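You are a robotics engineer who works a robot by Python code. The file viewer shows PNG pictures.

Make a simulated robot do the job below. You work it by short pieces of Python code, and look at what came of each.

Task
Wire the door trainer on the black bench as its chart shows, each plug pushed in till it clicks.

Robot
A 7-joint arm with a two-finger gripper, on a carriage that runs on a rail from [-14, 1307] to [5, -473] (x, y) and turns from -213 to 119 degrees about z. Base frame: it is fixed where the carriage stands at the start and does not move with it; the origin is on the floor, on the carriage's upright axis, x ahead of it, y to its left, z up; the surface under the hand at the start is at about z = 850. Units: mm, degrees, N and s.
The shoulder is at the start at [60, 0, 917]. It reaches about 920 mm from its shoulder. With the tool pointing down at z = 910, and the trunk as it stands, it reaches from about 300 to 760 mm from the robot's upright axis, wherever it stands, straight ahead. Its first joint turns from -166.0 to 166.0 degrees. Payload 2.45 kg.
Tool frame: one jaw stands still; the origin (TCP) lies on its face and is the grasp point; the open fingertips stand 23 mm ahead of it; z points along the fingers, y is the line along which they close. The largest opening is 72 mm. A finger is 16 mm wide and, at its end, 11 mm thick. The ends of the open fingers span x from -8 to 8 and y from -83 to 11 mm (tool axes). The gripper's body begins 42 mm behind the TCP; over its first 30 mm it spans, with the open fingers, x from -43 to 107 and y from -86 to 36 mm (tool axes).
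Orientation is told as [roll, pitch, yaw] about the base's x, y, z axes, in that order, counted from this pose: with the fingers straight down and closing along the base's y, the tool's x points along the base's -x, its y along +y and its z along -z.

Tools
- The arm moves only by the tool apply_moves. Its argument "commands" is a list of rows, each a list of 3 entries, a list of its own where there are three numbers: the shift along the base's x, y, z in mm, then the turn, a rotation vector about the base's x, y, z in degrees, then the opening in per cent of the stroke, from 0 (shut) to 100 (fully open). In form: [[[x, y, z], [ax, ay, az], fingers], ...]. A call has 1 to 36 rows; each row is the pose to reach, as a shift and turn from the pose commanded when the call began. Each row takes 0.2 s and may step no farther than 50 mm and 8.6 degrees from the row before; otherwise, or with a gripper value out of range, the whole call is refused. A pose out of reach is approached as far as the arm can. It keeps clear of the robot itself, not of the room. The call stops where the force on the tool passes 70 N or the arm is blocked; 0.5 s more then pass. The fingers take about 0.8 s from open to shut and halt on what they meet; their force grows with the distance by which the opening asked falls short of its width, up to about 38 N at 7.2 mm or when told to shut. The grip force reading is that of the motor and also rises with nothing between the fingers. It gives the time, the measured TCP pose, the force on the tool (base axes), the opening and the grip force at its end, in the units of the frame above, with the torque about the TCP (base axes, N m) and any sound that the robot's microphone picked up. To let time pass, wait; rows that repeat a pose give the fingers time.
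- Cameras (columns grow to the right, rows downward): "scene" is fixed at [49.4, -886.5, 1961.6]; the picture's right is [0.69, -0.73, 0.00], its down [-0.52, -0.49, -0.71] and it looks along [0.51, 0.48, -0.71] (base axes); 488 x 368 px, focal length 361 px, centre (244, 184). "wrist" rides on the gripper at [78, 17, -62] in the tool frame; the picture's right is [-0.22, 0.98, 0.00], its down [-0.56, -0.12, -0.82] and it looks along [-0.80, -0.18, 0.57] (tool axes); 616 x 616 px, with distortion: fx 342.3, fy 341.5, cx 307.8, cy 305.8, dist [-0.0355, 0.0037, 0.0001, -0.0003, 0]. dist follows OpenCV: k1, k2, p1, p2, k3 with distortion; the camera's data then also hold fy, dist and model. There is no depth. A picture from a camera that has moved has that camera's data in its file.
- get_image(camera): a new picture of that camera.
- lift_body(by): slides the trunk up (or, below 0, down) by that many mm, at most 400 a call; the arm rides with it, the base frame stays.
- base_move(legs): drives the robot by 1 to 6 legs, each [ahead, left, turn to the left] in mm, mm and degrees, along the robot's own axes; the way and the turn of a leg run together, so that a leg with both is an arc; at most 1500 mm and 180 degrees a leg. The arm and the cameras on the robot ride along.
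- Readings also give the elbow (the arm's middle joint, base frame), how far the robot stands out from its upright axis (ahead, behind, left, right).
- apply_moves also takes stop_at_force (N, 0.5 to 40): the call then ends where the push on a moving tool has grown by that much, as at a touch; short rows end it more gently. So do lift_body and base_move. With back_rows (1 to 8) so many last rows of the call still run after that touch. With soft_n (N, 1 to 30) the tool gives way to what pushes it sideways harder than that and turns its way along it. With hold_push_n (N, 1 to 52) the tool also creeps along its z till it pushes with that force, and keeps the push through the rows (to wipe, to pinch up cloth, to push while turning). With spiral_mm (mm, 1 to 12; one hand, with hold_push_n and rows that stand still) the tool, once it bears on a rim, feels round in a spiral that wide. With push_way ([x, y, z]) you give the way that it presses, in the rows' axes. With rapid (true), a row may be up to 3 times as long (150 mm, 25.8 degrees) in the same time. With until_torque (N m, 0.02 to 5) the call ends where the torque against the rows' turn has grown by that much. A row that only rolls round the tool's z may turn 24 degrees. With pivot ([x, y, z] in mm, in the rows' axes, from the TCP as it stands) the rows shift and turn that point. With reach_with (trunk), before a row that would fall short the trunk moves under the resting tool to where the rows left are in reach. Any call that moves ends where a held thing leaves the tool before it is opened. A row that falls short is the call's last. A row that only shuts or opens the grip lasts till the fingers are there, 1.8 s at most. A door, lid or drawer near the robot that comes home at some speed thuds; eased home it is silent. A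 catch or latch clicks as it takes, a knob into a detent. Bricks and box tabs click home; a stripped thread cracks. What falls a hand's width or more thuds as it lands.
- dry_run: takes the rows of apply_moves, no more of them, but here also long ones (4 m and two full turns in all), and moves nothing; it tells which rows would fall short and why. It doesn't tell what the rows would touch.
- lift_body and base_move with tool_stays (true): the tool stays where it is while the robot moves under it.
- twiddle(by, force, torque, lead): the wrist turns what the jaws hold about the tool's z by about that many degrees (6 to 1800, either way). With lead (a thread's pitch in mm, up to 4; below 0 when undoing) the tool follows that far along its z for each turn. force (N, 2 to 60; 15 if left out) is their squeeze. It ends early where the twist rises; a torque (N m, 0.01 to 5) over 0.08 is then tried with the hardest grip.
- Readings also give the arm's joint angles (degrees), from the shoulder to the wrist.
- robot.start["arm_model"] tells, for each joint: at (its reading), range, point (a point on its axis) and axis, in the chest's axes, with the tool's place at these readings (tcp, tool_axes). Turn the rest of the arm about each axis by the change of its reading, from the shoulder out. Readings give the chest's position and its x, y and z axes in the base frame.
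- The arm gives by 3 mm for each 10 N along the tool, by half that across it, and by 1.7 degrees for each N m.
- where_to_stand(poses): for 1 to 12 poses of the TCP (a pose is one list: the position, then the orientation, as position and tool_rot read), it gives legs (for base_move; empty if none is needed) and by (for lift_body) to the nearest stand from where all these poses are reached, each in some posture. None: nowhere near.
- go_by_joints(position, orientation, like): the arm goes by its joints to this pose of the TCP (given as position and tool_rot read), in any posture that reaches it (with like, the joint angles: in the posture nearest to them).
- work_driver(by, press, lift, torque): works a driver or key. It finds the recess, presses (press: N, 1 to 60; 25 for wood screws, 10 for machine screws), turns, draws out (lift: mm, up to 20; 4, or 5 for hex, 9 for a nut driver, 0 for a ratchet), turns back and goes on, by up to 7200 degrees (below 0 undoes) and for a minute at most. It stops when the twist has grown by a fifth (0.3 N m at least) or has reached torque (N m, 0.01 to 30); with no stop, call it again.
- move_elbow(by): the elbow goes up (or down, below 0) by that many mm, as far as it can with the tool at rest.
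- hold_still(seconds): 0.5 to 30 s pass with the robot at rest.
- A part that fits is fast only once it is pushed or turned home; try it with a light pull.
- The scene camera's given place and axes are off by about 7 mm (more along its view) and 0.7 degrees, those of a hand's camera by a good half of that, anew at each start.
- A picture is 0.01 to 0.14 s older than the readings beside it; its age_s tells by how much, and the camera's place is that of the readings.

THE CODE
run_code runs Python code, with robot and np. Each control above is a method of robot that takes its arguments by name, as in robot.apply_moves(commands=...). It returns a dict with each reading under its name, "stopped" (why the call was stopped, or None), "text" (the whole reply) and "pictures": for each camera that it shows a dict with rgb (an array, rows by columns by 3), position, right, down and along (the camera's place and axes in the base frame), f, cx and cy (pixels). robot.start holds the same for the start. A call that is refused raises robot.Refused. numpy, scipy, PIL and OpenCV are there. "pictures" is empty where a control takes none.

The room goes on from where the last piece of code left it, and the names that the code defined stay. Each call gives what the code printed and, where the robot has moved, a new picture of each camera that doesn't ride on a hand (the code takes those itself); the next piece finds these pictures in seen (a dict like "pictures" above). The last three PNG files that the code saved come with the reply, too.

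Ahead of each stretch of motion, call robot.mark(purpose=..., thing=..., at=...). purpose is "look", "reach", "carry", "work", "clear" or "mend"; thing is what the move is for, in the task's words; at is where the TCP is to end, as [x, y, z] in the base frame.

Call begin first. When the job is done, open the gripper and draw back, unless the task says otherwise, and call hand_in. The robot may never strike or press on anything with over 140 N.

Request:
begin()

```text
The code runs in /workdir/runs/start0.
time_s: 0.0
position: [370.3, -403.2, 1000.5]
tool_rot: [0.0, 0.0, 0.0]
contact_force: [-0.3, -0.4, -0.6]
ft_torque: [0.01, -0.03, -0.02]
finger_gap: 71.7
gripper_force: 0.1
joint angles: [65.0, 24.2, 17.7, 89.9, -30.3, 79.4, -68.2]
elbow: [155.3, -176.9, 1274.1]
trunk travel left (down, up): [-400.0, 190.0]
robot x, y, heading: [-0.4, -1.0, -0.2]
stands out: [431.0, 228.0, 1518.0, 684.0]
chest position: [-0.6, -0.5, 917.9]
chest axes: [[1.0, 0.0, 0.0], [0.0, 1.0, 0.0], [0.0, 0.0, 1.0]]
at 0 s; pictures: scene
```

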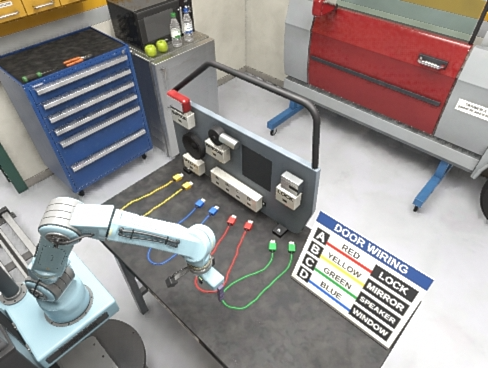

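```python
from PIL import Image
import numpy as np, cv2
print({k:v for k,v in robot.start.items() if k not in('pictures',)})
s=robot.get_image(camera='scene'); w=robot.get_image(camera='wrist')
print(s.keys()); print(w['text'])
sp=s['pictures']['scene']; wp=w['pictures']['wrist']
print({k:v for k,v in wp.items() if k!='rgb'})
print({k:v for k,v in sp.items() if k!='rgb'})
Image.fromarray(sp['rgb']).resize((1464,1104),Image.LANCZOS).save('s.png')
Image.fromarray(sp['rgb'][60:330,110:440]).resize((1650,1350),Image.BICUBIC).save('s2.png')
Image.fromarray(wp['rgb']).resize((1232,1232),Image.LANCZOS).save('w.png')
```

```text
{'stopped': None, 'text': 'time_s: 0.0\nposition: [370.3, -403.2, 1000.5]\ntool_rot: [0.0, 0.0, 0.0]\ncontact_force: [-0.3, -0.4, -0.6]\nft_torque: [0.01, -0.03, -0.02]\nfinger_gap: 71.7\ngripper_force: 0.1\njoint angles: [65.0, 24.2, 17.7, 89.9, -30.3, 79.4, -68.2]\nelbow: [155.3, -176.9, 1274.1]\ntrunk travel left (down, up): [-400.0, 190.0]\nrobot x, y, heading: [-0.4, -1.0, -0.2]\nstands out: [431.0, 228.0, 1518.0, 684.0]\nchest position: [-0.6, -0.5, 917.9]\nchest axes: [[1.0, 0.0, 0.0], [0.0, 1.0, 0.0], [0.0, 0.0, 1.0]]', 'time_s': 0.0, 'position': [370.3, -403.2, 1000.5], 'tool_rot': [0.0, 0.0, 0.0], 'contact_force': [-0.3, -0.4, -0.6], 'ft_torque': [0.01, -0.03, -0.02], 'finger_gap': 71.7, 'gripper_force': 0.1, 'joint angles': [65.0, 24.2, 17.7, 89.9, -30.3, 79.4, -68.2], 'elbow': [155.3, -176.9, 1274.1], 'trunk travel left (down, up)': [-400.0, 190.0], 'robot x, y, heading': [-0.4, -1.0, -0.2], 'stands out': [431.0, 228.0, 1518.0, 684.0], 'chest position': [-0.6, -0.5, 917.9], 'chest axes': [[1.0, 0.0, 0.0], [0.0, 1.0, 0.0], [0.0, 0.0, 1.0]], 'arm_model': {'at': [64.99, 24.18, 17.75, 89.86, -30.35, 79.42, -68.23], 'range': [[-164.0, 164.0], [-84.0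, 118.0], [-147.0, 147.0], [2.0, 147.0], [-164.0, 164.0], [-164.0, 164.0], [-172.0, 172.0]], 'point': [[60.0, 0.0, -168.4], [60.0, 0.0, 0.0], [81.1, -45.2, 111.1], [154.9, -175.8, 355.4], [228.3, -258.4, 350.1], [370.2, -403.7, 264.6], [370.2, -403.7, 194.6]], 'axis': [[0.0, 0.0, -1.0], [0.9062, 0.4228, 0.0], [0.1732, -0.3711, 0.9123], [0.7455, 0.6547, 0.1248], [0.6441, -0.6594, -0.3878], [0.8042, 0.3211, -0.5002], [0.0, -0.0001, -1.0]], 'slides': [False, False, False, False, False, False, False], 'tcp': [370.2, -403.7, 83.0], 'tool_axes': [[-1.0, 0.0001, 0.0], [0.0001, 1.0, -0.0001], [0.0, -0.0001, -1.0]]}}
dict_keys(['stopped', 'text', 'taken', 'pictures'])
taken
{'position': array([ 291.9, -384.6, 1062.8]), 'right': array([ 2.167e-01,  9.762e-01, -7.000e-04]), 'down': array([ 0.5606, -0.1239,  0.8188]), 'along': array([ 0.7992, -0.1779, -0.5741]), 'f': 342.3, 'cx': 307.8, 'cy': 305.8, 'fy': 341.5, 'dist': array([-0.0355,  0.0037,  0.0001, -0.0003,  0.    ]), 'model': 'radial', 'age_s': 0.024}
{'position': array([  49.4, -886.5, 1961.6]), 'right': array([ 0.686 , -0.7276,  0.    ]), 'down': array([-0.516 , -0.4864, -0.7051]), 'along': array([ 0.5131,  0.4837, -0.7091]), 'f': 361.4, 'cx': 244.0, 'cy': 184.0, 'age_s': 0.06}
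at 0 s; pictures: s.png, s2.png, w.png
```

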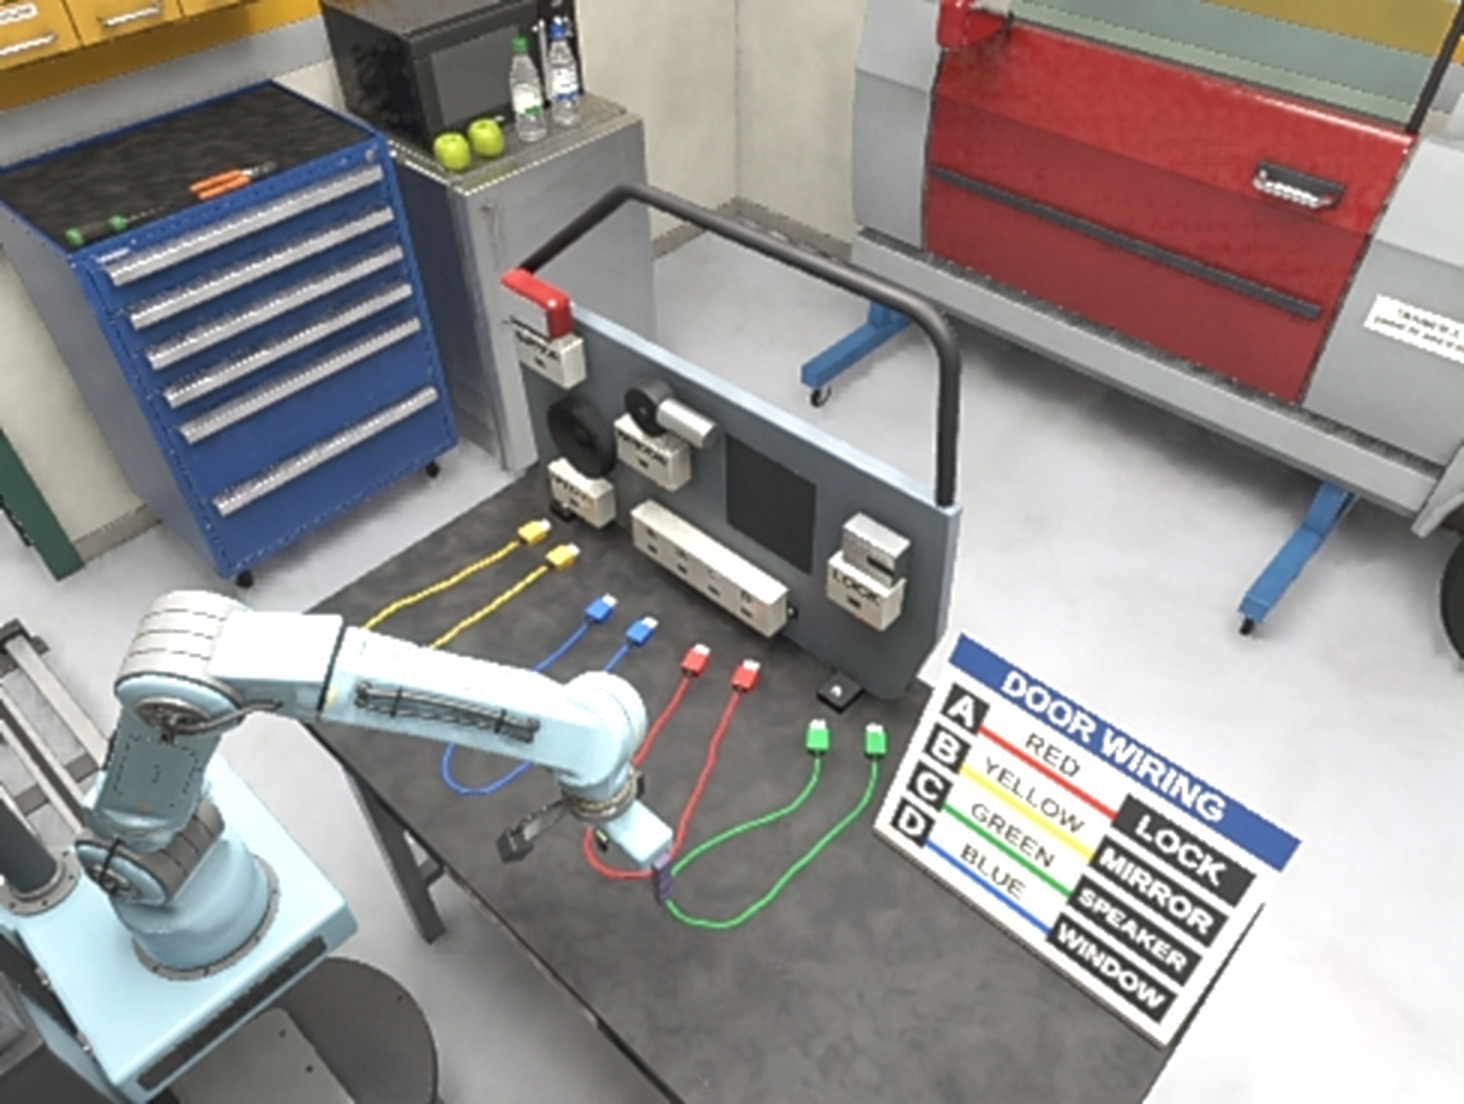

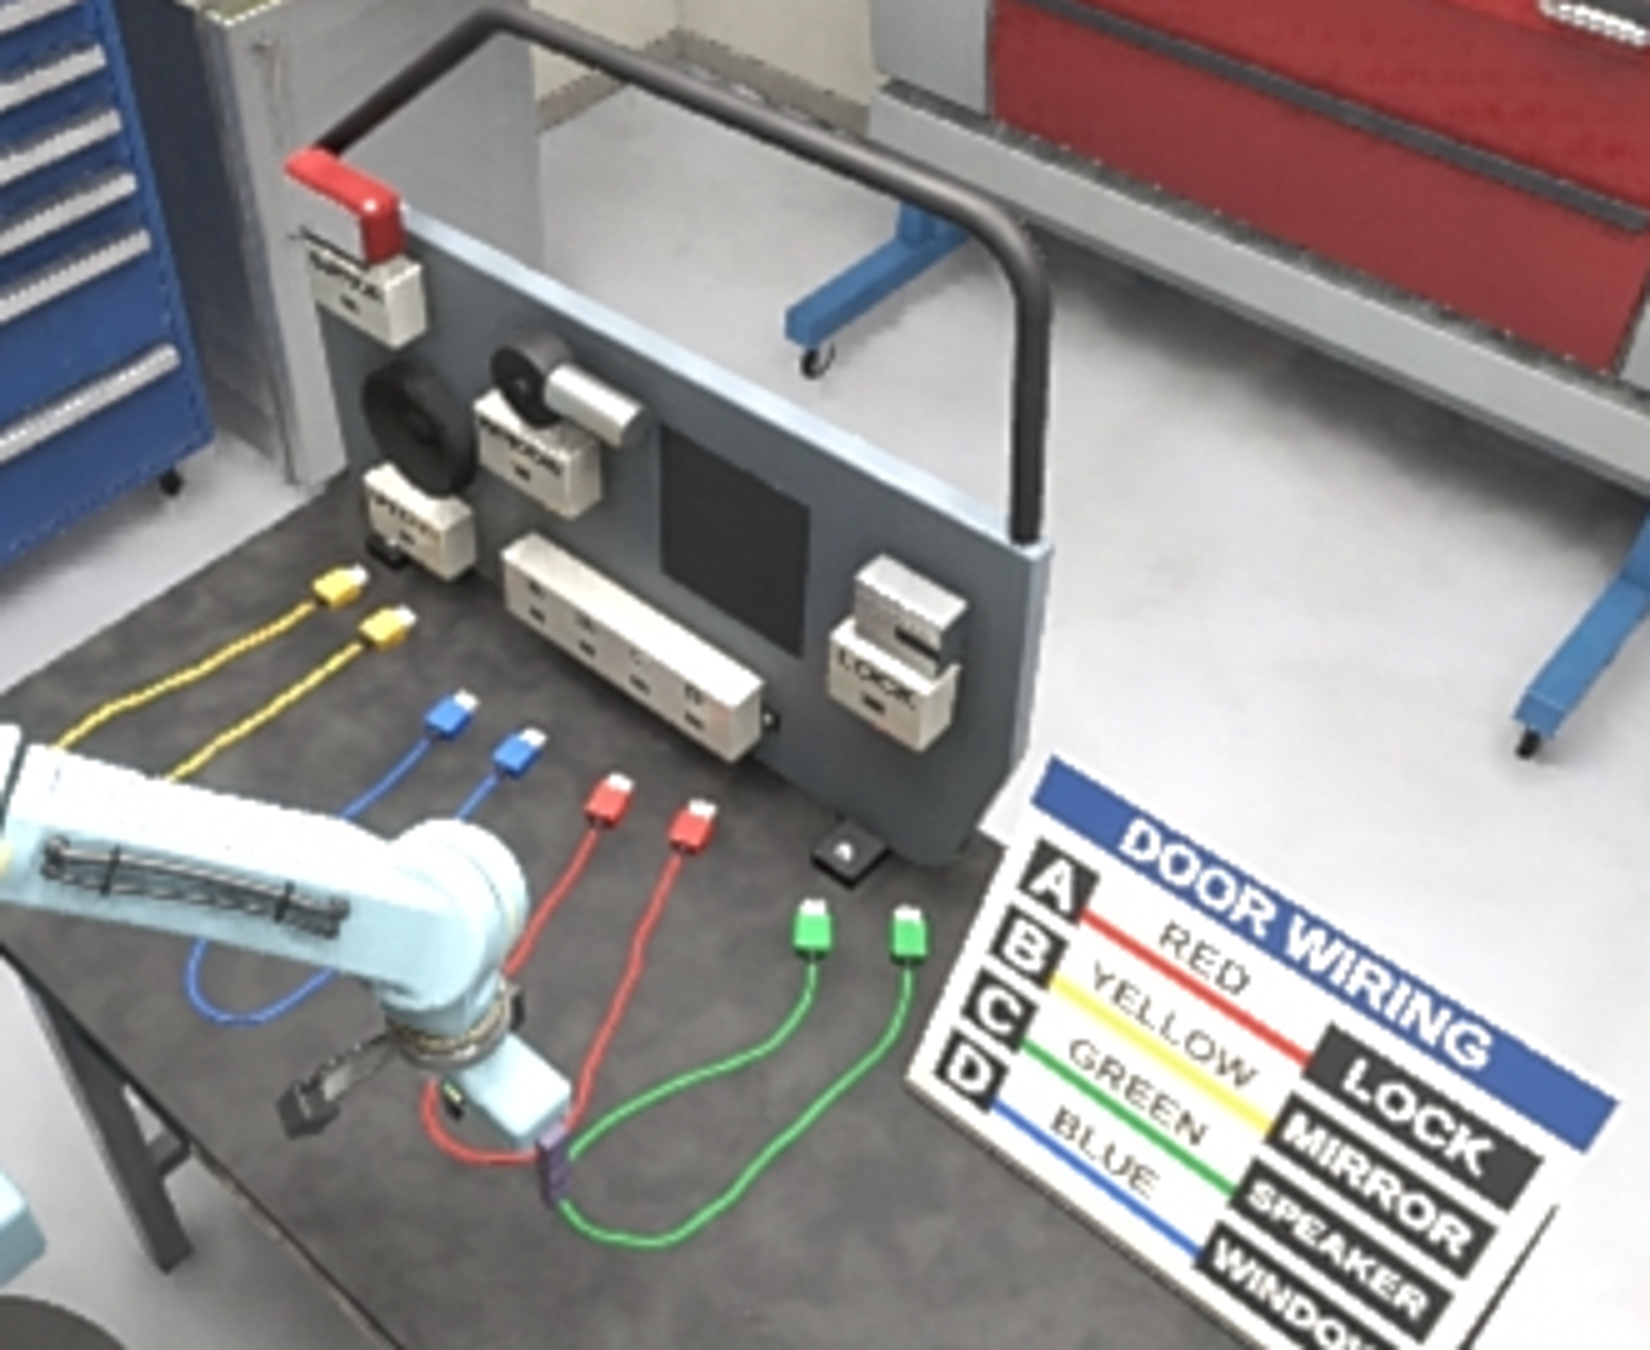

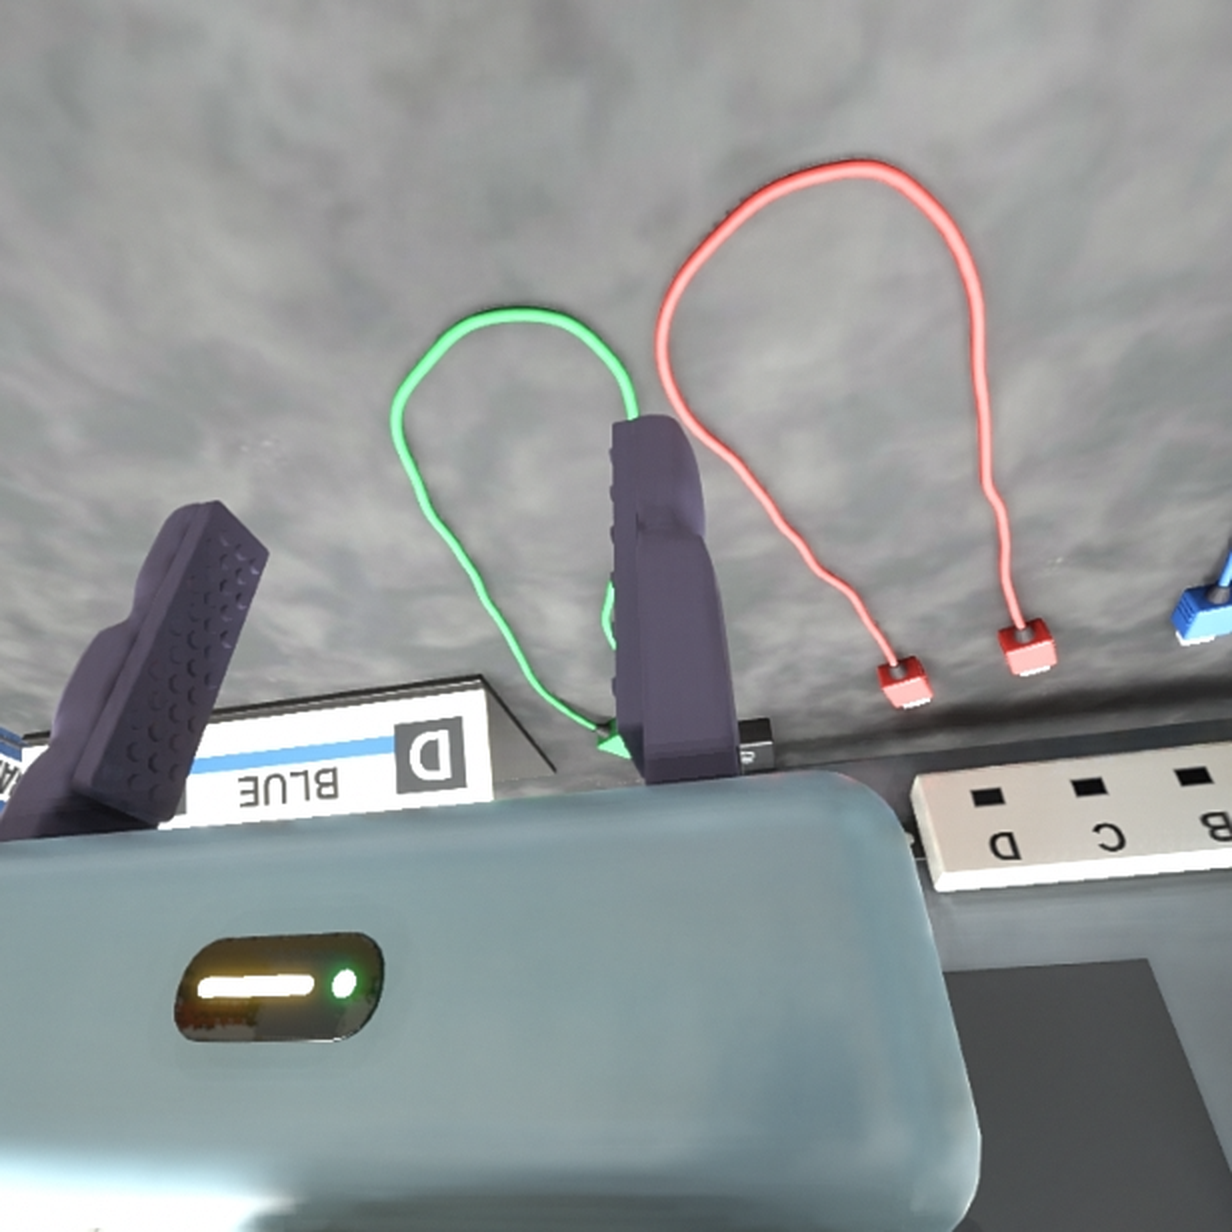

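```python
from scipy.spatial.transform import Rotation as Rot
np.set_printoptions(precision=2,suppress=True,linewidth=160)
def ray(p,u,v):
    fy=p.get('fy',p['f'])
    if 'dist' in p:
        K=np.array([[p['f'],0,p['cx']],[0,fy,p['cy']],[0,0,1]])
        x,y=cv2.undistortPoints(np.array([[[u,v]]],float),K,np.array(p['dist'],float))[0,0]
    else:
        x,y=(u-p['cx'])/p['f'],(v-p['cy'])/fy
    d=x*np.array(p['right'])+y*np.array(p['down'])+np.array(p['along'])
    return np.array(p['position'],float),d/np.linalg.norm(d)
def onz(p,u,v,z):
    o,d=ray(p,u,v); return o+d*(z-o[2])/d[2]
def onplane(p,u,v,p0,n):
    o,d=ray(p,u,v); return o+d*((np.array(p0)-o)@n)/(d@n)
def proj(p,X):
    X=np.atleast_2d(X)-p['position']
    x=X@p['right']; y=X@p['down']; z=X@p['along']; x=x/z;y=y/z
    if 'dist' in p:
        k1,k2,p1,p2,k3=p['dist']; r=x*x+y*y; f=1+k1*r+k2*r*r+k3*r**3
        x,y=x*f+2*p1*x*y+p2*(r+2*x*x),y*f+p1*(r+2*y*y)+2*p2*x*y
    return np.c_[x*p['f']+p['cx'],y*p.get('fy',p['f'])+p['cy']]
def tri(rays):
    A=np.zeros((3,3));b=np.zeros(3)
    for o,d in rays:
        M=np.eye(3)-np.outer(d,d);A+=M;b+=M@o
    X=np.linalg.solve(A,b)
    return X,[np.linalg.norm(np.cross(X-o,d)) for o,d in rays]
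S=lambda x,y:(110+(x+.5)/5-.5,60+(y+.5)/5-.5)
for n,(x,y) in dict(y1=(338,588),y2=(386,628),b1=(449,716),b2=(518,754),r1=(608,801),r2=(691,828),g1=(812,930),g2=(908,937)).items():
    print(n,onz(sp,*S(x,y),860))
for n,(a,b) in dict(D=((694,718),(988,797)),C=((640,684),(1088,787)),B=((588,647),(1192,776)),r2=((691,828),(905,682)),r1=((608,801),(1027,646))).items():
    print(n,tri([ray(sp,*S(*a)),ray(wp,b[0]/2-.25,b[1]/2-.25)]))
def crop(p,x0,y0,x1,y1,k,name,flip=False):
    im=Image.fromarray(p['rgb'][y0:y1,x0:x1]).resize(((x1-x0)*k,(y1-y0)*k),Image.BICUBIC)
    if flip: im=im.rotate(180)
    im.save(name)
crop(wp,420,280,616,460,7,'a.png',True)
crop(sp,160,80,320,260,8,'b.png')
```

```text
y1 [676.34 106.66 860.  ]
y2 [673.12  38.28 860.  ]
b1 [642.61 -76.76 860.  ]
b2 [ 653.27 -147.6   860.  ]
r1 [ 668.39 -234.14  860.  ]
r2 [ 693.34 -299.62  860.  ]
g1 [ 684.76 -428.98  860.  ]
g2 [ 728.28 -484.15  860.  ]
D (array([ 743.64, -251.33,  913.65]), [np.float64(4.243718131363354), np.float64(4.243718131363189)])
C (array([ 740.  , -195.17,  913.87]), [np.float64(4.926066431526322), np.float64(4.926066431526388)])
B (array([ 740.44, -136.1 ,  912.92]), [np.float64(4.684482407712045), np.float64(4.684482407712163)])
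r2 (array([ 699.99, -290.93,  850.44]), [np.float64(3.183419726649578), np.float64(3.1834197266497077)])
r1 (array([ 675.28, -223.74,  848.43]), [np.float64(3.0797710372471934), np.float64(3.0797710372470553)])
at 0 s; pictures: a.png, b.png
```

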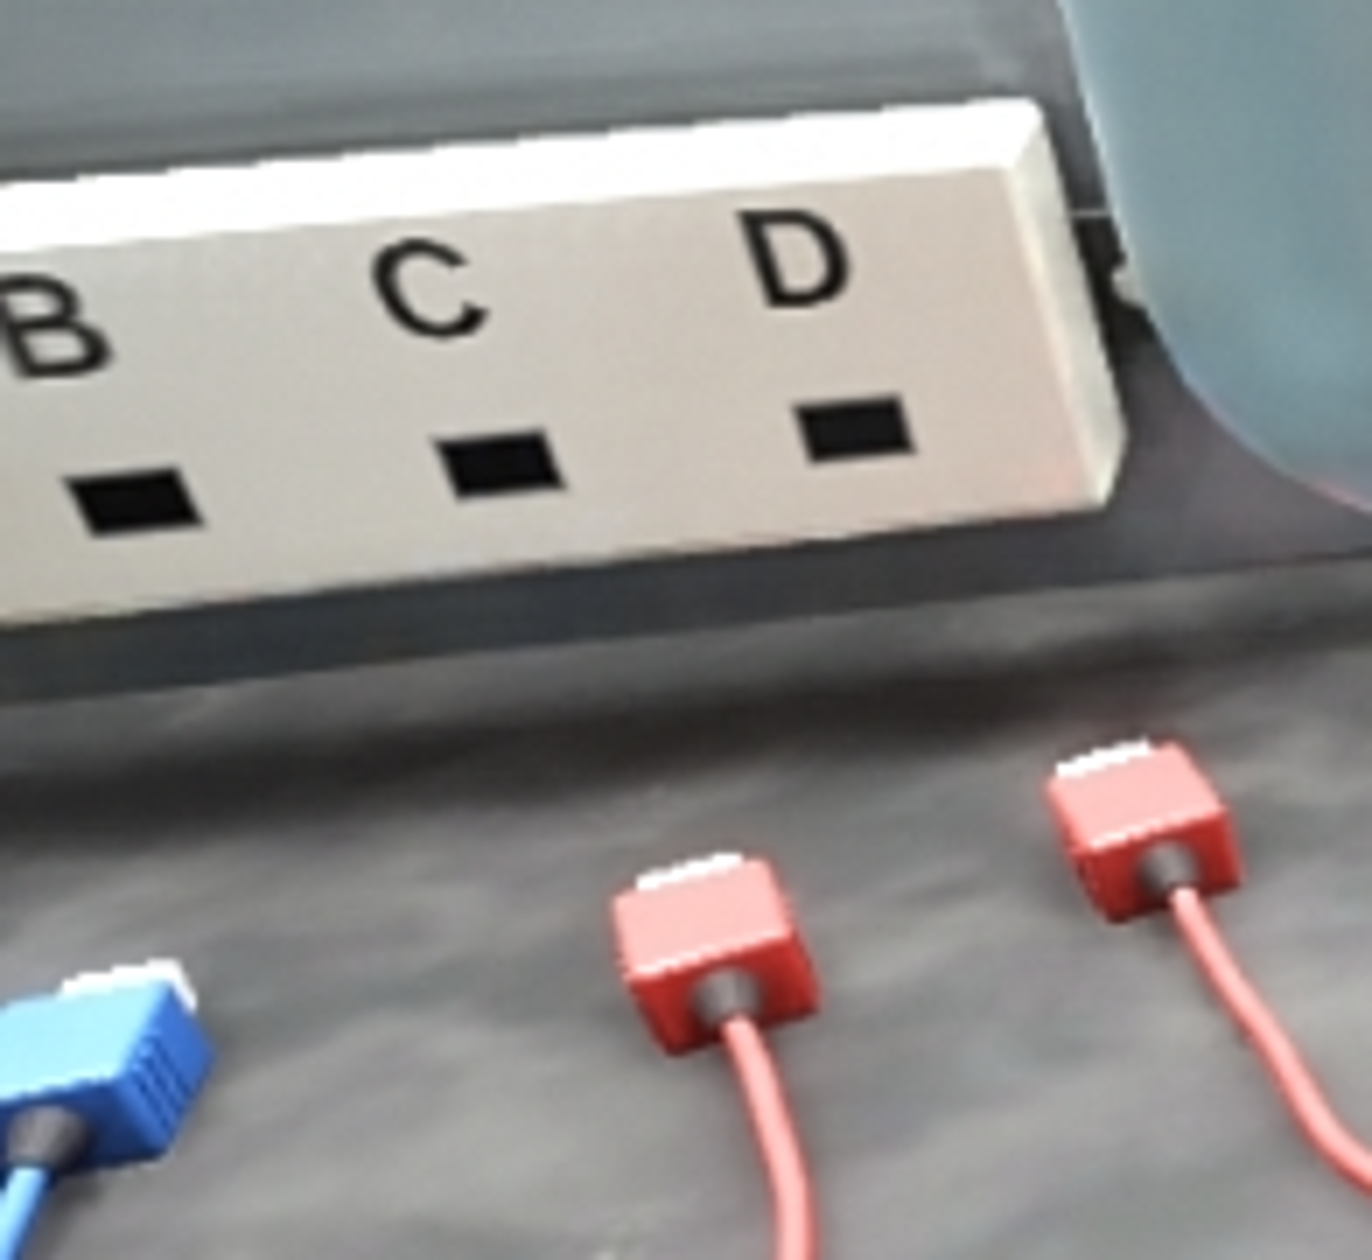

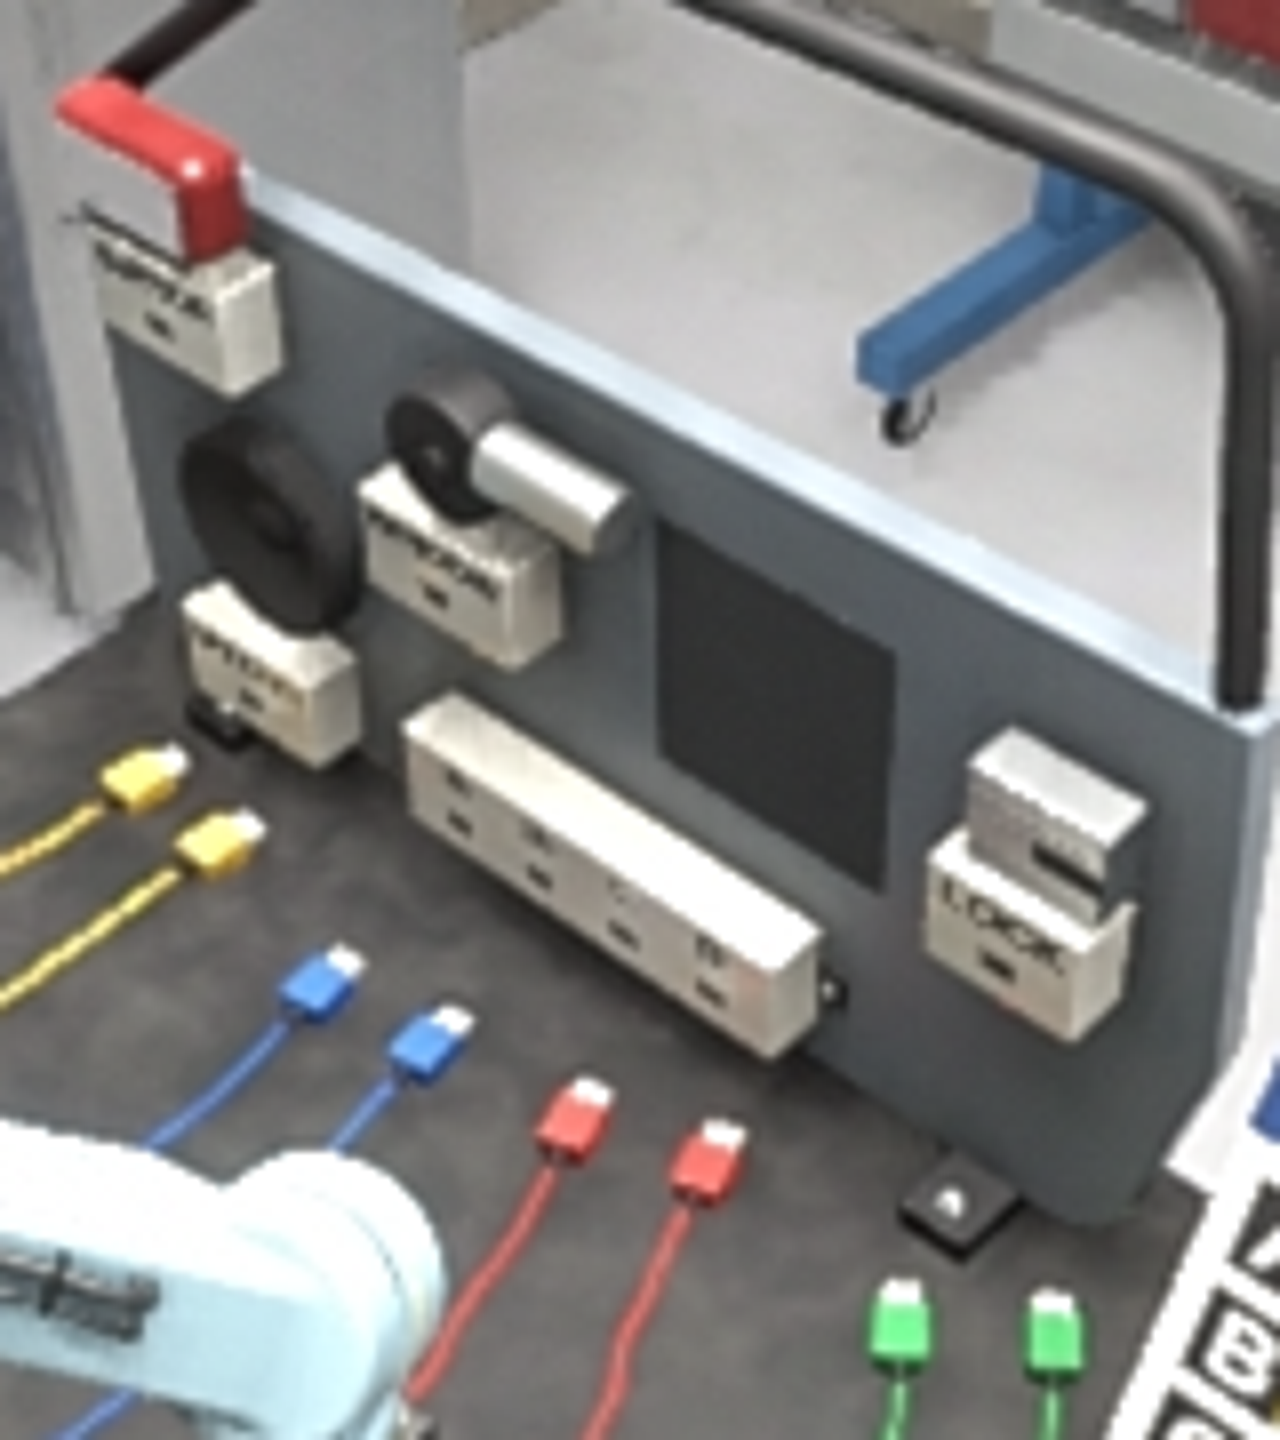

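```python
B=lambda x,y:(160+(x+.5)/8-.5,80+(y+.5)/8-.5)
socks={}
for n,(x,y) in dict(MIRROR=(160,326),SPEAKER=(251,700),WINDOW=(436,595),A=(460,824),B=(540,878),C=(623,935),D=(710,994),LOCK=(997,967)).items():
    socks[n]=onplane(sp,*B(x,y),[737,0,0],np.array([1,0,0.]));print(n,socks[n])
W=lambda x,y:(x/2-.25,y/2-.25)
S3=lambda x,y:((x+.5)/3-.5,(y+.5)/3-.5)
print('chart BL',onz(wp,*W(482,677),850),onz(sp,*S3(873,832),850),tri([ray(wp,*W(482,677)),ray(sp,*S3(873,832))]))
print('chart BR',onz(sp,*S3(1163,1048),850),onz(wp,*W(25,736),850))
print('chart foot',onz(wp,*W(556,771),850))
print('chart TL',[onz(sp,*S3(962,634),z) for z in (950,1000,1050,1100)])
print('chart TR',[onz(sp,*S3(1302,842),z) for z in (950,1000,1050,1100)])
print('chart left edge',[ray(wp,*W(493,799))])
red=[(1020,625),(1005,560),(988,480),(975,300),(940,215),(870,170),(780,185),(690,265),(662,350),(690,425),(760,495),(820,570),(850,592),(895,660)]
P=np.array([onz(wp,*W(*q),852) for q in red]);print(P,np.linalg.norm(np.diff(P,axis=0),axis=1).sum())
gr=[(814,955),(800,1010),(760,1050),(680,1080),(600,1125),(560,1180),(590,1230),(650,1244),(720,1205),(780,1135),(860,1075),(900,1025),(908,962)]
P=np.array([onz(sp,*S(*q),852) for q in gr]);print(P,np.linalg.norm(np.diff(P,axis=0),axis=1).sum())
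for n,(a,b) in dict(y1=((104,800),(178,760)),y2=((182,868),(255,822)),b1=((295,1015),(348,955)),b2=((402,1075),(458,1014)),r1=((560,1155),(594,1088)),r2=((692,1200),(726,1130)),g1=((899,1368),(901,1285)),g2=((1054,1378),(1052,1298))).items():
    a=onz(sp,*B(*a),858);b=onz(sp,*B(*b),860);print(n,a,b,np.degrees(np.arctan2(*(b-a)[[1,0]])))
print('bench edge',onz(sp,*S3(300,720),850),onz(sp,*S3(670,1095),850),onz(sp,*S3(300,615),850))
```

```text
MIRROR [ 737.    111.45 1126.8 ]
SPEAKER [737.    79.51 896.79]
WINDOW [ 737.    -81.49 1065.66]
A [737.   -86.51 914.99]
B [ 737.   -144.74  916.52]
C [ 737.   -202.76  917.33]
D [ 737.   -261.17  918.68]
LOCK [ 737.   -423.98 1061.06]
chart BL [ 639.4  -548.13  850.  ] [ 634.69 -556.24  850.  ] (array([ 640.14, -552.05,  846.12]), [np.float64(3.943706470362932), np.float64(3.9437064703631584)])
chart BR [ 641.94 -915.55  850.  ] [ 651.51 -923.45  850.  ]
chart foot [ 797.77 -547.13  850.  ]
chart TL [array([ 871.99, -496.51,  950.  ]), array([ 831.33, -515.78, 1000.  ]), array([ 790.67, -535.06, 1050.  ]), array([ 750.01, -554.34, 1100.  ])]
chart TR [array([ 878.91, -917.86,  950.  ]), array([ 837.91, -916.31, 1000.  ]), array([ 796.91, -914.76, 1050.  ]), array([ 755.91, -913.21, 1100.  ])]
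chart left edge [(array([ 291.9, -384.6, 1062.8]), array([ 0.87, -0.37, -0.33]))]
[[ 646.22 -232.55  852.  ]
 [ 582.94 -254.7   852.  ]
 [ 523.87 -274.66  852.  ]
 [ 436.25 -296.19  852.  ]
 [ 405.48 -311.62  852.  ]
 [ 388.51 -332.91  852.  ]
 [ 387.36 -357.93  852.  ]
 [ 405.35 -386.26  852.  ]
 [ 433.4  -399.81  852.  ]
 [ 468.25 -394.65  852.  ]
 [ 512.57 -370.1   852.  ]
 [ 571.62 -343.6   852.  ]
 [ 593.72 -327.97  852.  ]
 [ 670.4  -297.44  852.  ]] 631.2514798790646
[[ 673.5  -440.98  852.  ]
 [ 630.82 -463.91  852.  ]
 [ 586.77 -464.68  852.  ]
 [ 531.02 -440.07  852.  ]
 [ 468.71 -424.1   852.  ]
 [ 422.02 -433.25  852.  ]
 [ 410.95 -472.53  852.  ]
 [ 430.76 -507.47  852.  ]
 [ 481.64 -522.26  852.  ]
 [ 546.81 -517.81  852.  ]
 [ 619.46 -528.19  852.  ]
 [ 670.03 -523.51  852.  ]
 [ 715.88 -494.8   852.  ]] 642.9041548285944
y1 [654.16 111.62 858.  ] [700.98 104.91 860.  ] -8.151497483266672
y2 [649.98  40.72 858.  ] [698.27  37.15 860.  ] -4.2214716647403785
b1 [622.23 -81.37 858.  ] [667.27 -71.74 860.  ] 12.068743416736957
b2 [ 632.41 -149.96  858.  ] [ 678.24 -142.36  860.  ] 9.404426273105308
r1 [ 650.51 -242.84  858.  ] [ 690.76 -226.51  860.  ] 22.088535978013073
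r2 [ 674.45 -308.11  858.  ] [ 715.96 -291.99  860.  ] 21.217555664532952
g1 [ 669.09 -442.06  858.  ] [ 703.83 -413.78  860.  ] 39.140884641966366
g2 [ 713.19 -496.71  858.  ] [ 746.22 -469.47  860.  ] 39.51899163604855
bench edge [266.43  64.22 850.  ] [ 274.83 -590.35  850.  ] [360.33 220.72 850.  ]
at 0 s; pictures: none, as the robot has not moved
```

```python
R0=np.diag([-1.,1,-1])
def Rt(rpy): return Rot.from_euler('xyz',rpy,degrees=True).as_matrix()@R0
poses=[[[719,132,1142],[0,-30,0]],[[719,100,912],[0,-30,0]],[[719,-60,1080],[0,-30,0]],[[719,-403,1075],[0,-30,0]],[[719,-240,931],[0,-30,0]],
[[675,-415,876],[0,-30,40]],[[670,128,876],[0,-30,-8]],[[660,-215,876],[0,-30,22]],[[715,-475,876],[0,-30,40]],[[480,-200,1000],[0,-30,0]]]
try:
    r=robot.where_to_stand(poses=poses);print(r)
except Exception as e:
    print(e)
    r=robot.where_to_stand(poses=[a+b for a,b in poses]);print(r)
print(robot.dry_run(commands=[[[150,130,-30],Rot.from_euler('xyz',[0,-30,22],degrees=True).as_rotvec(degrees=True).tolist(),60]]))
```

```text
a pose must be a list of 6 entries
{'stopped': None, 'text': 'legs: [[1.6, -153.9, 0.0]]\nby: 100.0', 'legs': [[1.6, -153.9, 0.0]], 'by': 100.0, 'pictures': {}}
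{'stopped': None, 'text': 'every row is in reach', 'every row is in reach': '', 'pictures': {}}
at 0 s; pictures: scene
```

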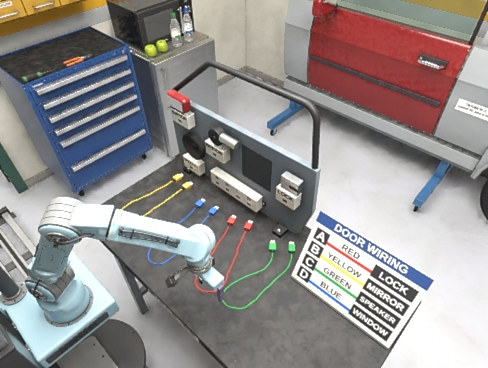

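```python
import pickle
shots=[]
state={'r':robot.start}
def upd(r):
    state['r']=r; return r
def cur():
    r=state['r']; return np.array(r['position'],float),Rt(r['tool_rot'])
def brief(r):
    print({k:r.get(k) for k in('time_s','stopped','position','tool_rot','contact_force','ft_torque','finger_gap','gripper_force','joint angles')})
    ex=[l for l in r['text'].split('\n') if l.split(':')[0] not in('time_s','position','tool_rot','contact_force','ft_torque','finger_gap','gripper_force','joint angles','elbow','trunk travel left (down, up)','robot x, y, heading','stands out','chest position','chest axes')]
    if ex: print('  >>',ex)
def shot(name=None,k=2):
    p=robot.get_image(camera='wrist')['pictures']['wrist']
    p['tcp'],p['R']=cur(); shots.append(p)
    if name: Image.fromarray(p['rgb']).resize((616*k,616*k),Image.BICUBIC).rotate(180).save(name)
    print('shot',len(shots)-1); return p
wp['tcp'],wp['R']=cur(); shots.append(wp)
from scipy.interpolate import PchipInterpolator
def rows_for(wps,g0,step=36.,astep=6.,ease=True):
    # wps: list of (pos,rpy,grip); smooth path through them
    p0,Rc=cur()
    P=[np.r_[p0,0,0,0,g0]]
    for pos,rpy,g in wps:
        P.append(np.r_[pos,Rot.from_matrix(Rt(rpy)@Rc.T).as_rotvec(degrees=True),g])
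    P=np.array(P,float); P[:,:3]-=p0
    def cost(D): return np.maximum(np.linalg.norm(D[:,:3],axis=1)/step,np.linalg.norm(D[:,3:6],axis=1)/astep)
    t=np.r_[0,np.cumsum(np.maximum(cost(np.diff(P,axis=0)),1e-3))]
    f=PchipInterpolator(t,P); T=np.linspace(0,t[-1],600); Q=f(T)
    s=np.r_[0,np.cumsum(cost(np.diff(Q,axis=0))+1e-9)]
    n=max(int(np.ceil(s[-1]*(1.15 if ease else 1)))+(1 if ease else 0),1)
    u=np.arange(1,n+1)/n
    if ease: u=u-0.55*np.sin(2*np.pi*u)/(2*np.pi)*min(1,4/n+.35)
    Q=f(np.interp(u*s[-1],s,T))
    return [[q[:3].round(2).tolist(),q[3:6].round(3).tolist(),float(np.clip(q[6],0,100).round(1))] for q in Q]
state['g']=100
def go(wps,step=34.,astep=5.5,ease=True,**kw):
    rows=rows_for(wps,state['g'],step,astep,ease)
    r=upd(robot.apply_moves(commands=rows,**kw)); state['g']=rows[-1][2]; print(len(rows),'rows'); brief(r); return r
robot.mark(purpose='reach',thing='red plug',at=[660,-215,876])
r=upd(robot.base_move(legs=[[1.7,-160,0]],tool_stays=True));print(r['text'])
r=upd(robot.lift_body(by=100,tool_stays=True));brief(r)
p=shot()
go([([480,-300,985],[0,-22,16],70)])
p=shot('w.png')
```

```text
time_s: 3.7
position: [369.9, -407.6, 999.6]
tool_rot: [0.0, 0.0, -0.3]
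contact_force: [0.1, -0.8, 0.8]
ft_torque: [-0.02, 0.0, -0.03]
finger_gap: 71.7
gripper_force: 0.0
joint angles: [57.1, 8.6, 21.1, 112.5, -22.9, 69.9, -53.6]
elbow: [121.4, -234.5, 1312.4]
trunk travel left (down, up): [-400.0, 190.0]
robot x, y, heading: [3.4, -165.1, -0.2]
stands out: [434.0, 228.0, 1681.0, 522.0]
chest position: [2.0, -163.8, 918.0]
chest axes: [[1.0, -0.0031, 0.0], [0.0031, 1.0, 0.0001], [0.0, -0.0001, 1.0]]
{'time_s': 5.8, 'stopped': None, 'position': [370.0, -407.2, 999.1], 'tool_rot': [0.0, 0.0, -0.3], 'contact_force': [0.5, -0.2, -1.1], 'ft_torque': [0.0, 0.0, -0.01], 'finger_gap': 71.7, 'gripper_force': 0.1, 'joint angles': [55.0, 16.7, 19.9, 122.0, -21.3, 49.5, -42.7]}
shot 1
7 rows
{'time_s': 8.1, 'stopped': None, 'position': [479.4, -299.1, 986.9], 'tool_rot': [-0.1, -21.9, 16.1], 'contact_force': [0.1, -0.1, 0.1], 'ft_torque': [0.0, -0.03, 0.02], 'finger_gap': 50.2, 'gripper_force': 0.1, 'joint angles': [52.6, 20.9, 35.2, 125.2, -2.0, 22.8, -46.4]}
  >> ["joints allow a turn about the tool's z of: [350.0, -180.0]"]
shot 2
at 8 s; pictures: scene, w.png
```

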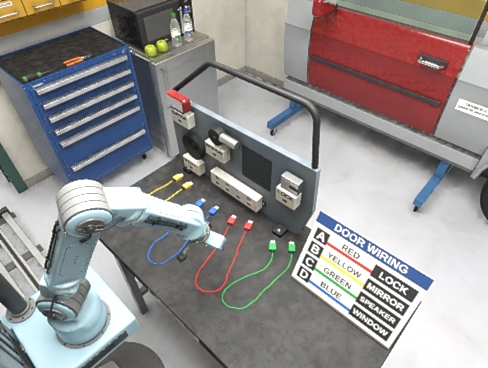

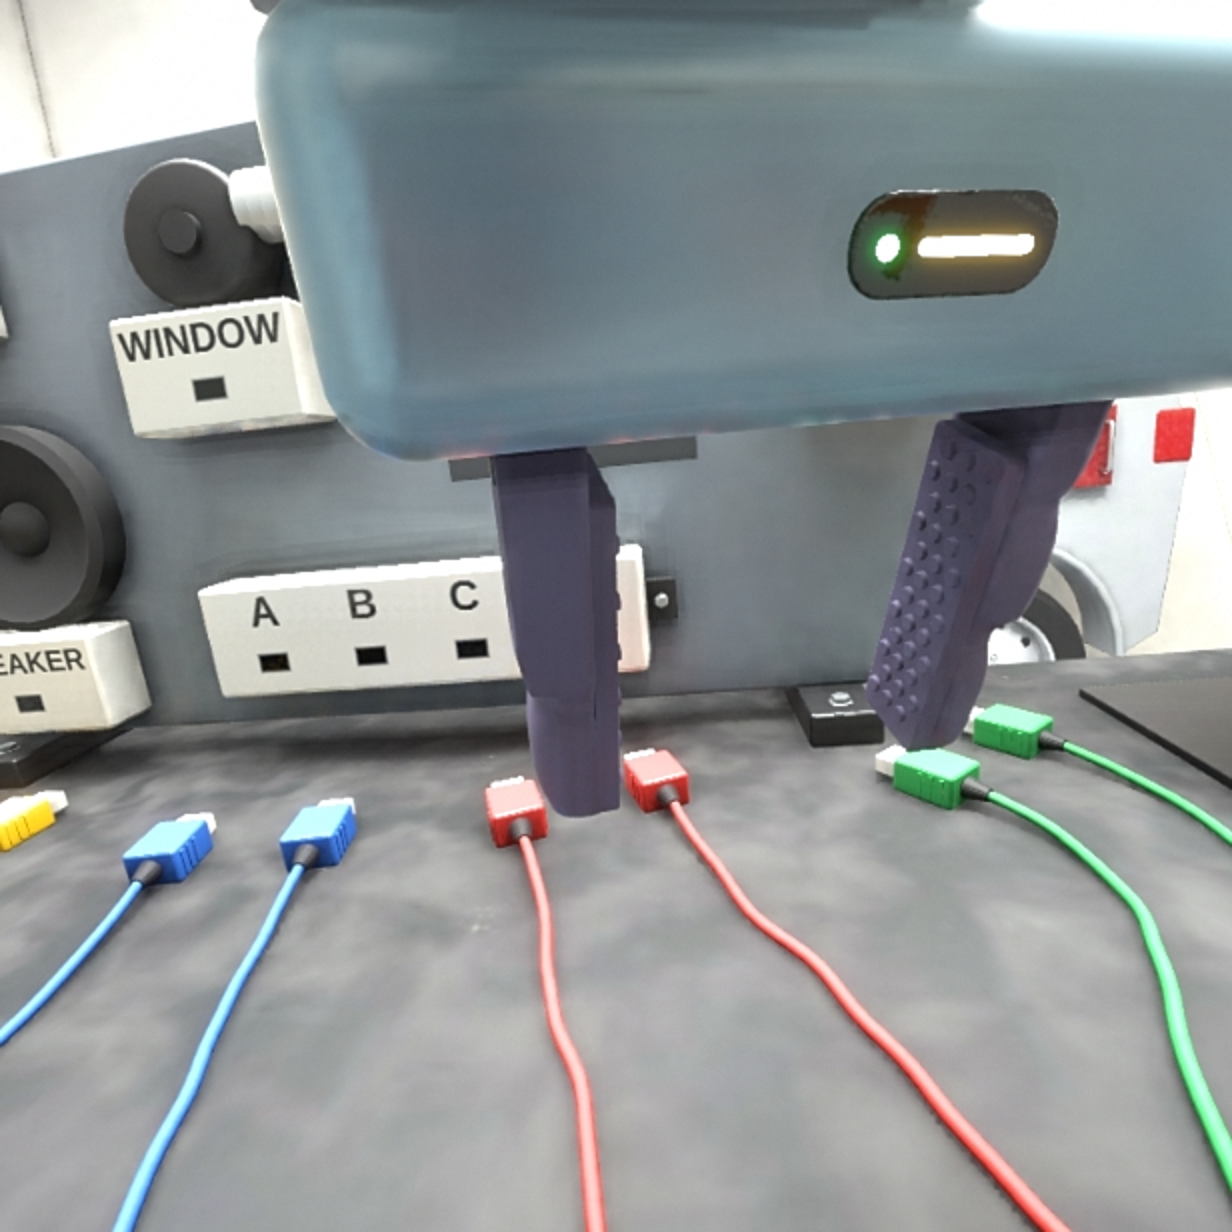

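```python
from PIL import ImageDraw
F=lambda x,y:(615-(x/2-.25),615-(y/2-.25))   # from flipped 2x picture
def blob(p,u,v,hw=14,hh=10):
    g=p['rgb'].astype(float).mean(2); u0,v0=int(round(u)),int(round(v))
    x0,y0=max(u0-hw,0),max(v0-hh,0)
    c=g[y0:v0+hh+1,x0:u0+hw+1]
    hi=np.percentile(c,75); lo=np.percentile(c,4); th=(hi+lo)/2
    n,lab=cv2.connectedComponents((c<th).astype(np.uint8))
    ys,xs=np.nonzero(lab>0); k=np.argmin((xs+x0-u)**2+(ys+y0-v)**2); m=lab==lab[ys[k],xs[k]]
    er=cv2.erode(m.astype(np.uint8),np.ones((3,3)))>0; di=cv2.dilate(m.astype(np.uint8),np.ones((3,3)))>0
    w=np.clip((hi-c)/(hi-lo),0,1)*di; w[er]=1
    Y,X=np.mgrid[:c.shape[0],:c.shape[1]]
    return np.array([(w*X).sum()/w.sum()+x0,(w*Y).sum()/w.sum()+y0]),w.sum()
obs={}
def addobs(n,i,uv,**k):
    c,a=blob(shots[i],*uv,**k); obs.setdefault(n,{})[i]=c; print(n,i,c,round(a,1))
for n,q in dict(D=(988,797),C=(1088,787),B=(1192,776)).items():
    addobs(n,0,W(*q))
    X=onplane(shots[0],*obs[n][0],[742,0,0],np.array([1.,0,0])); addobs(n,1,proj(shots[1],X)[0])
for n,q in dict(A=(274,662),B=(371,656),C=(471,648),WINDOW=(209,388),SPEAKER=(30,703)).items(): addobs(n,2,F(*q))
for n in obs:
    if len(obs[n])>1: print(n,tri([ray(shots[i],*uv) for i,uv in obs[n].items()]))
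    print(n,[onplane(shots[i],*uv,[742,0,0],np.array([1.,0,0])) for i,uv in obs[n].items()])
def zoom(i,X,half,name,k=None,draw=None):
    p=shots[i]; u,v=proj(p,X)[0] if len(X)==3 else X
    x0=int(np.clip(u-half,0,616-2*half));y0=int(np.clip(v-half,0,616-2*half)); k=k or max(int(1100/(2*half)),1)
    im=Image.fromarray(p['rgb'][y0:y0+2*half,x0:x0+2*half]).resize((2*half*k,)*2,Image.BICUBIC)
    if draw is not None:
        d=ImageDraw.Draw(im)
        for seg in draw:
            q=(proj(p,np.array(seg))-[x0,y0]+.5)*k
            d.line([tuple(a) for a in q],fill=(255,0,255),width=1)
    im=im.rotate(180)
    if name: im.save(name)
    return im,(lambda x,y:(x0+(2*half*k-x-.5)/k-.5,y0+(2*half*k-y-.5)/k-.5))
_,Z=zoom(2,F(590,795),60,'a.png')
_,Z2=zoom(2,F(960,760),60,'b.png')
```

```text
D 0 [493.49 398.15] 123.1
D 1 [497.58 398.39] 122.0
C 0 [544.1  393.09] 129.0
C 1 [548.31 393.22] 130.2
B 0 [596.33 387.74] 135.2
B 1 [600.83 387.79] 136.1
A 2 [478.24 284.14] 120.6
B 2 [429.75 287.53] 126.2
C 2 [379.41 291.09] 136.5
WINDOW 2 [510.6  421.01] 165.1
SPEAKER 2 [600.45 263.67] 102.7
D (array([ 979.39, -176.98,  839.06]), [np.float64(1.0066183055203868), np.float64(1.0066183055201583)])
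D [array([ 742.  , -248.19,  915.78]), array([ 742.  , -250.62,  916.57])]
C (array([ 721.8 , -199.01,  922.16]), [np.float64(1.2967137234031356), np.float64(1.4807193641225078), np.float64(0.9879629146040891)])
C [array([ 742.  , -189.  ,  914.69]), array([ 742.  , -191.75,  915.47]), array([ 742.  , -192.11,  917.58])]
B (array([ 710.48, -148.82,  924.73]), [np.float64(1.2433622872712762), np.float64(1.5077694927110918), np.float64(0.7130434897165854)])
B [array([ 742.  , -129.63,  913.63]), array([ 742.  , -132.59,  914.45]), array([ 742.  , -133.05,  916.66])]
A [array([742.  , -73.8 , 915.77])]
WINDOW [array([ 742.  ,  -67.58, 1068.61])]
SPEAKER [array([742. ,  93.5, 897.9])]
at 8 s; pictures: a.png, b.png
```

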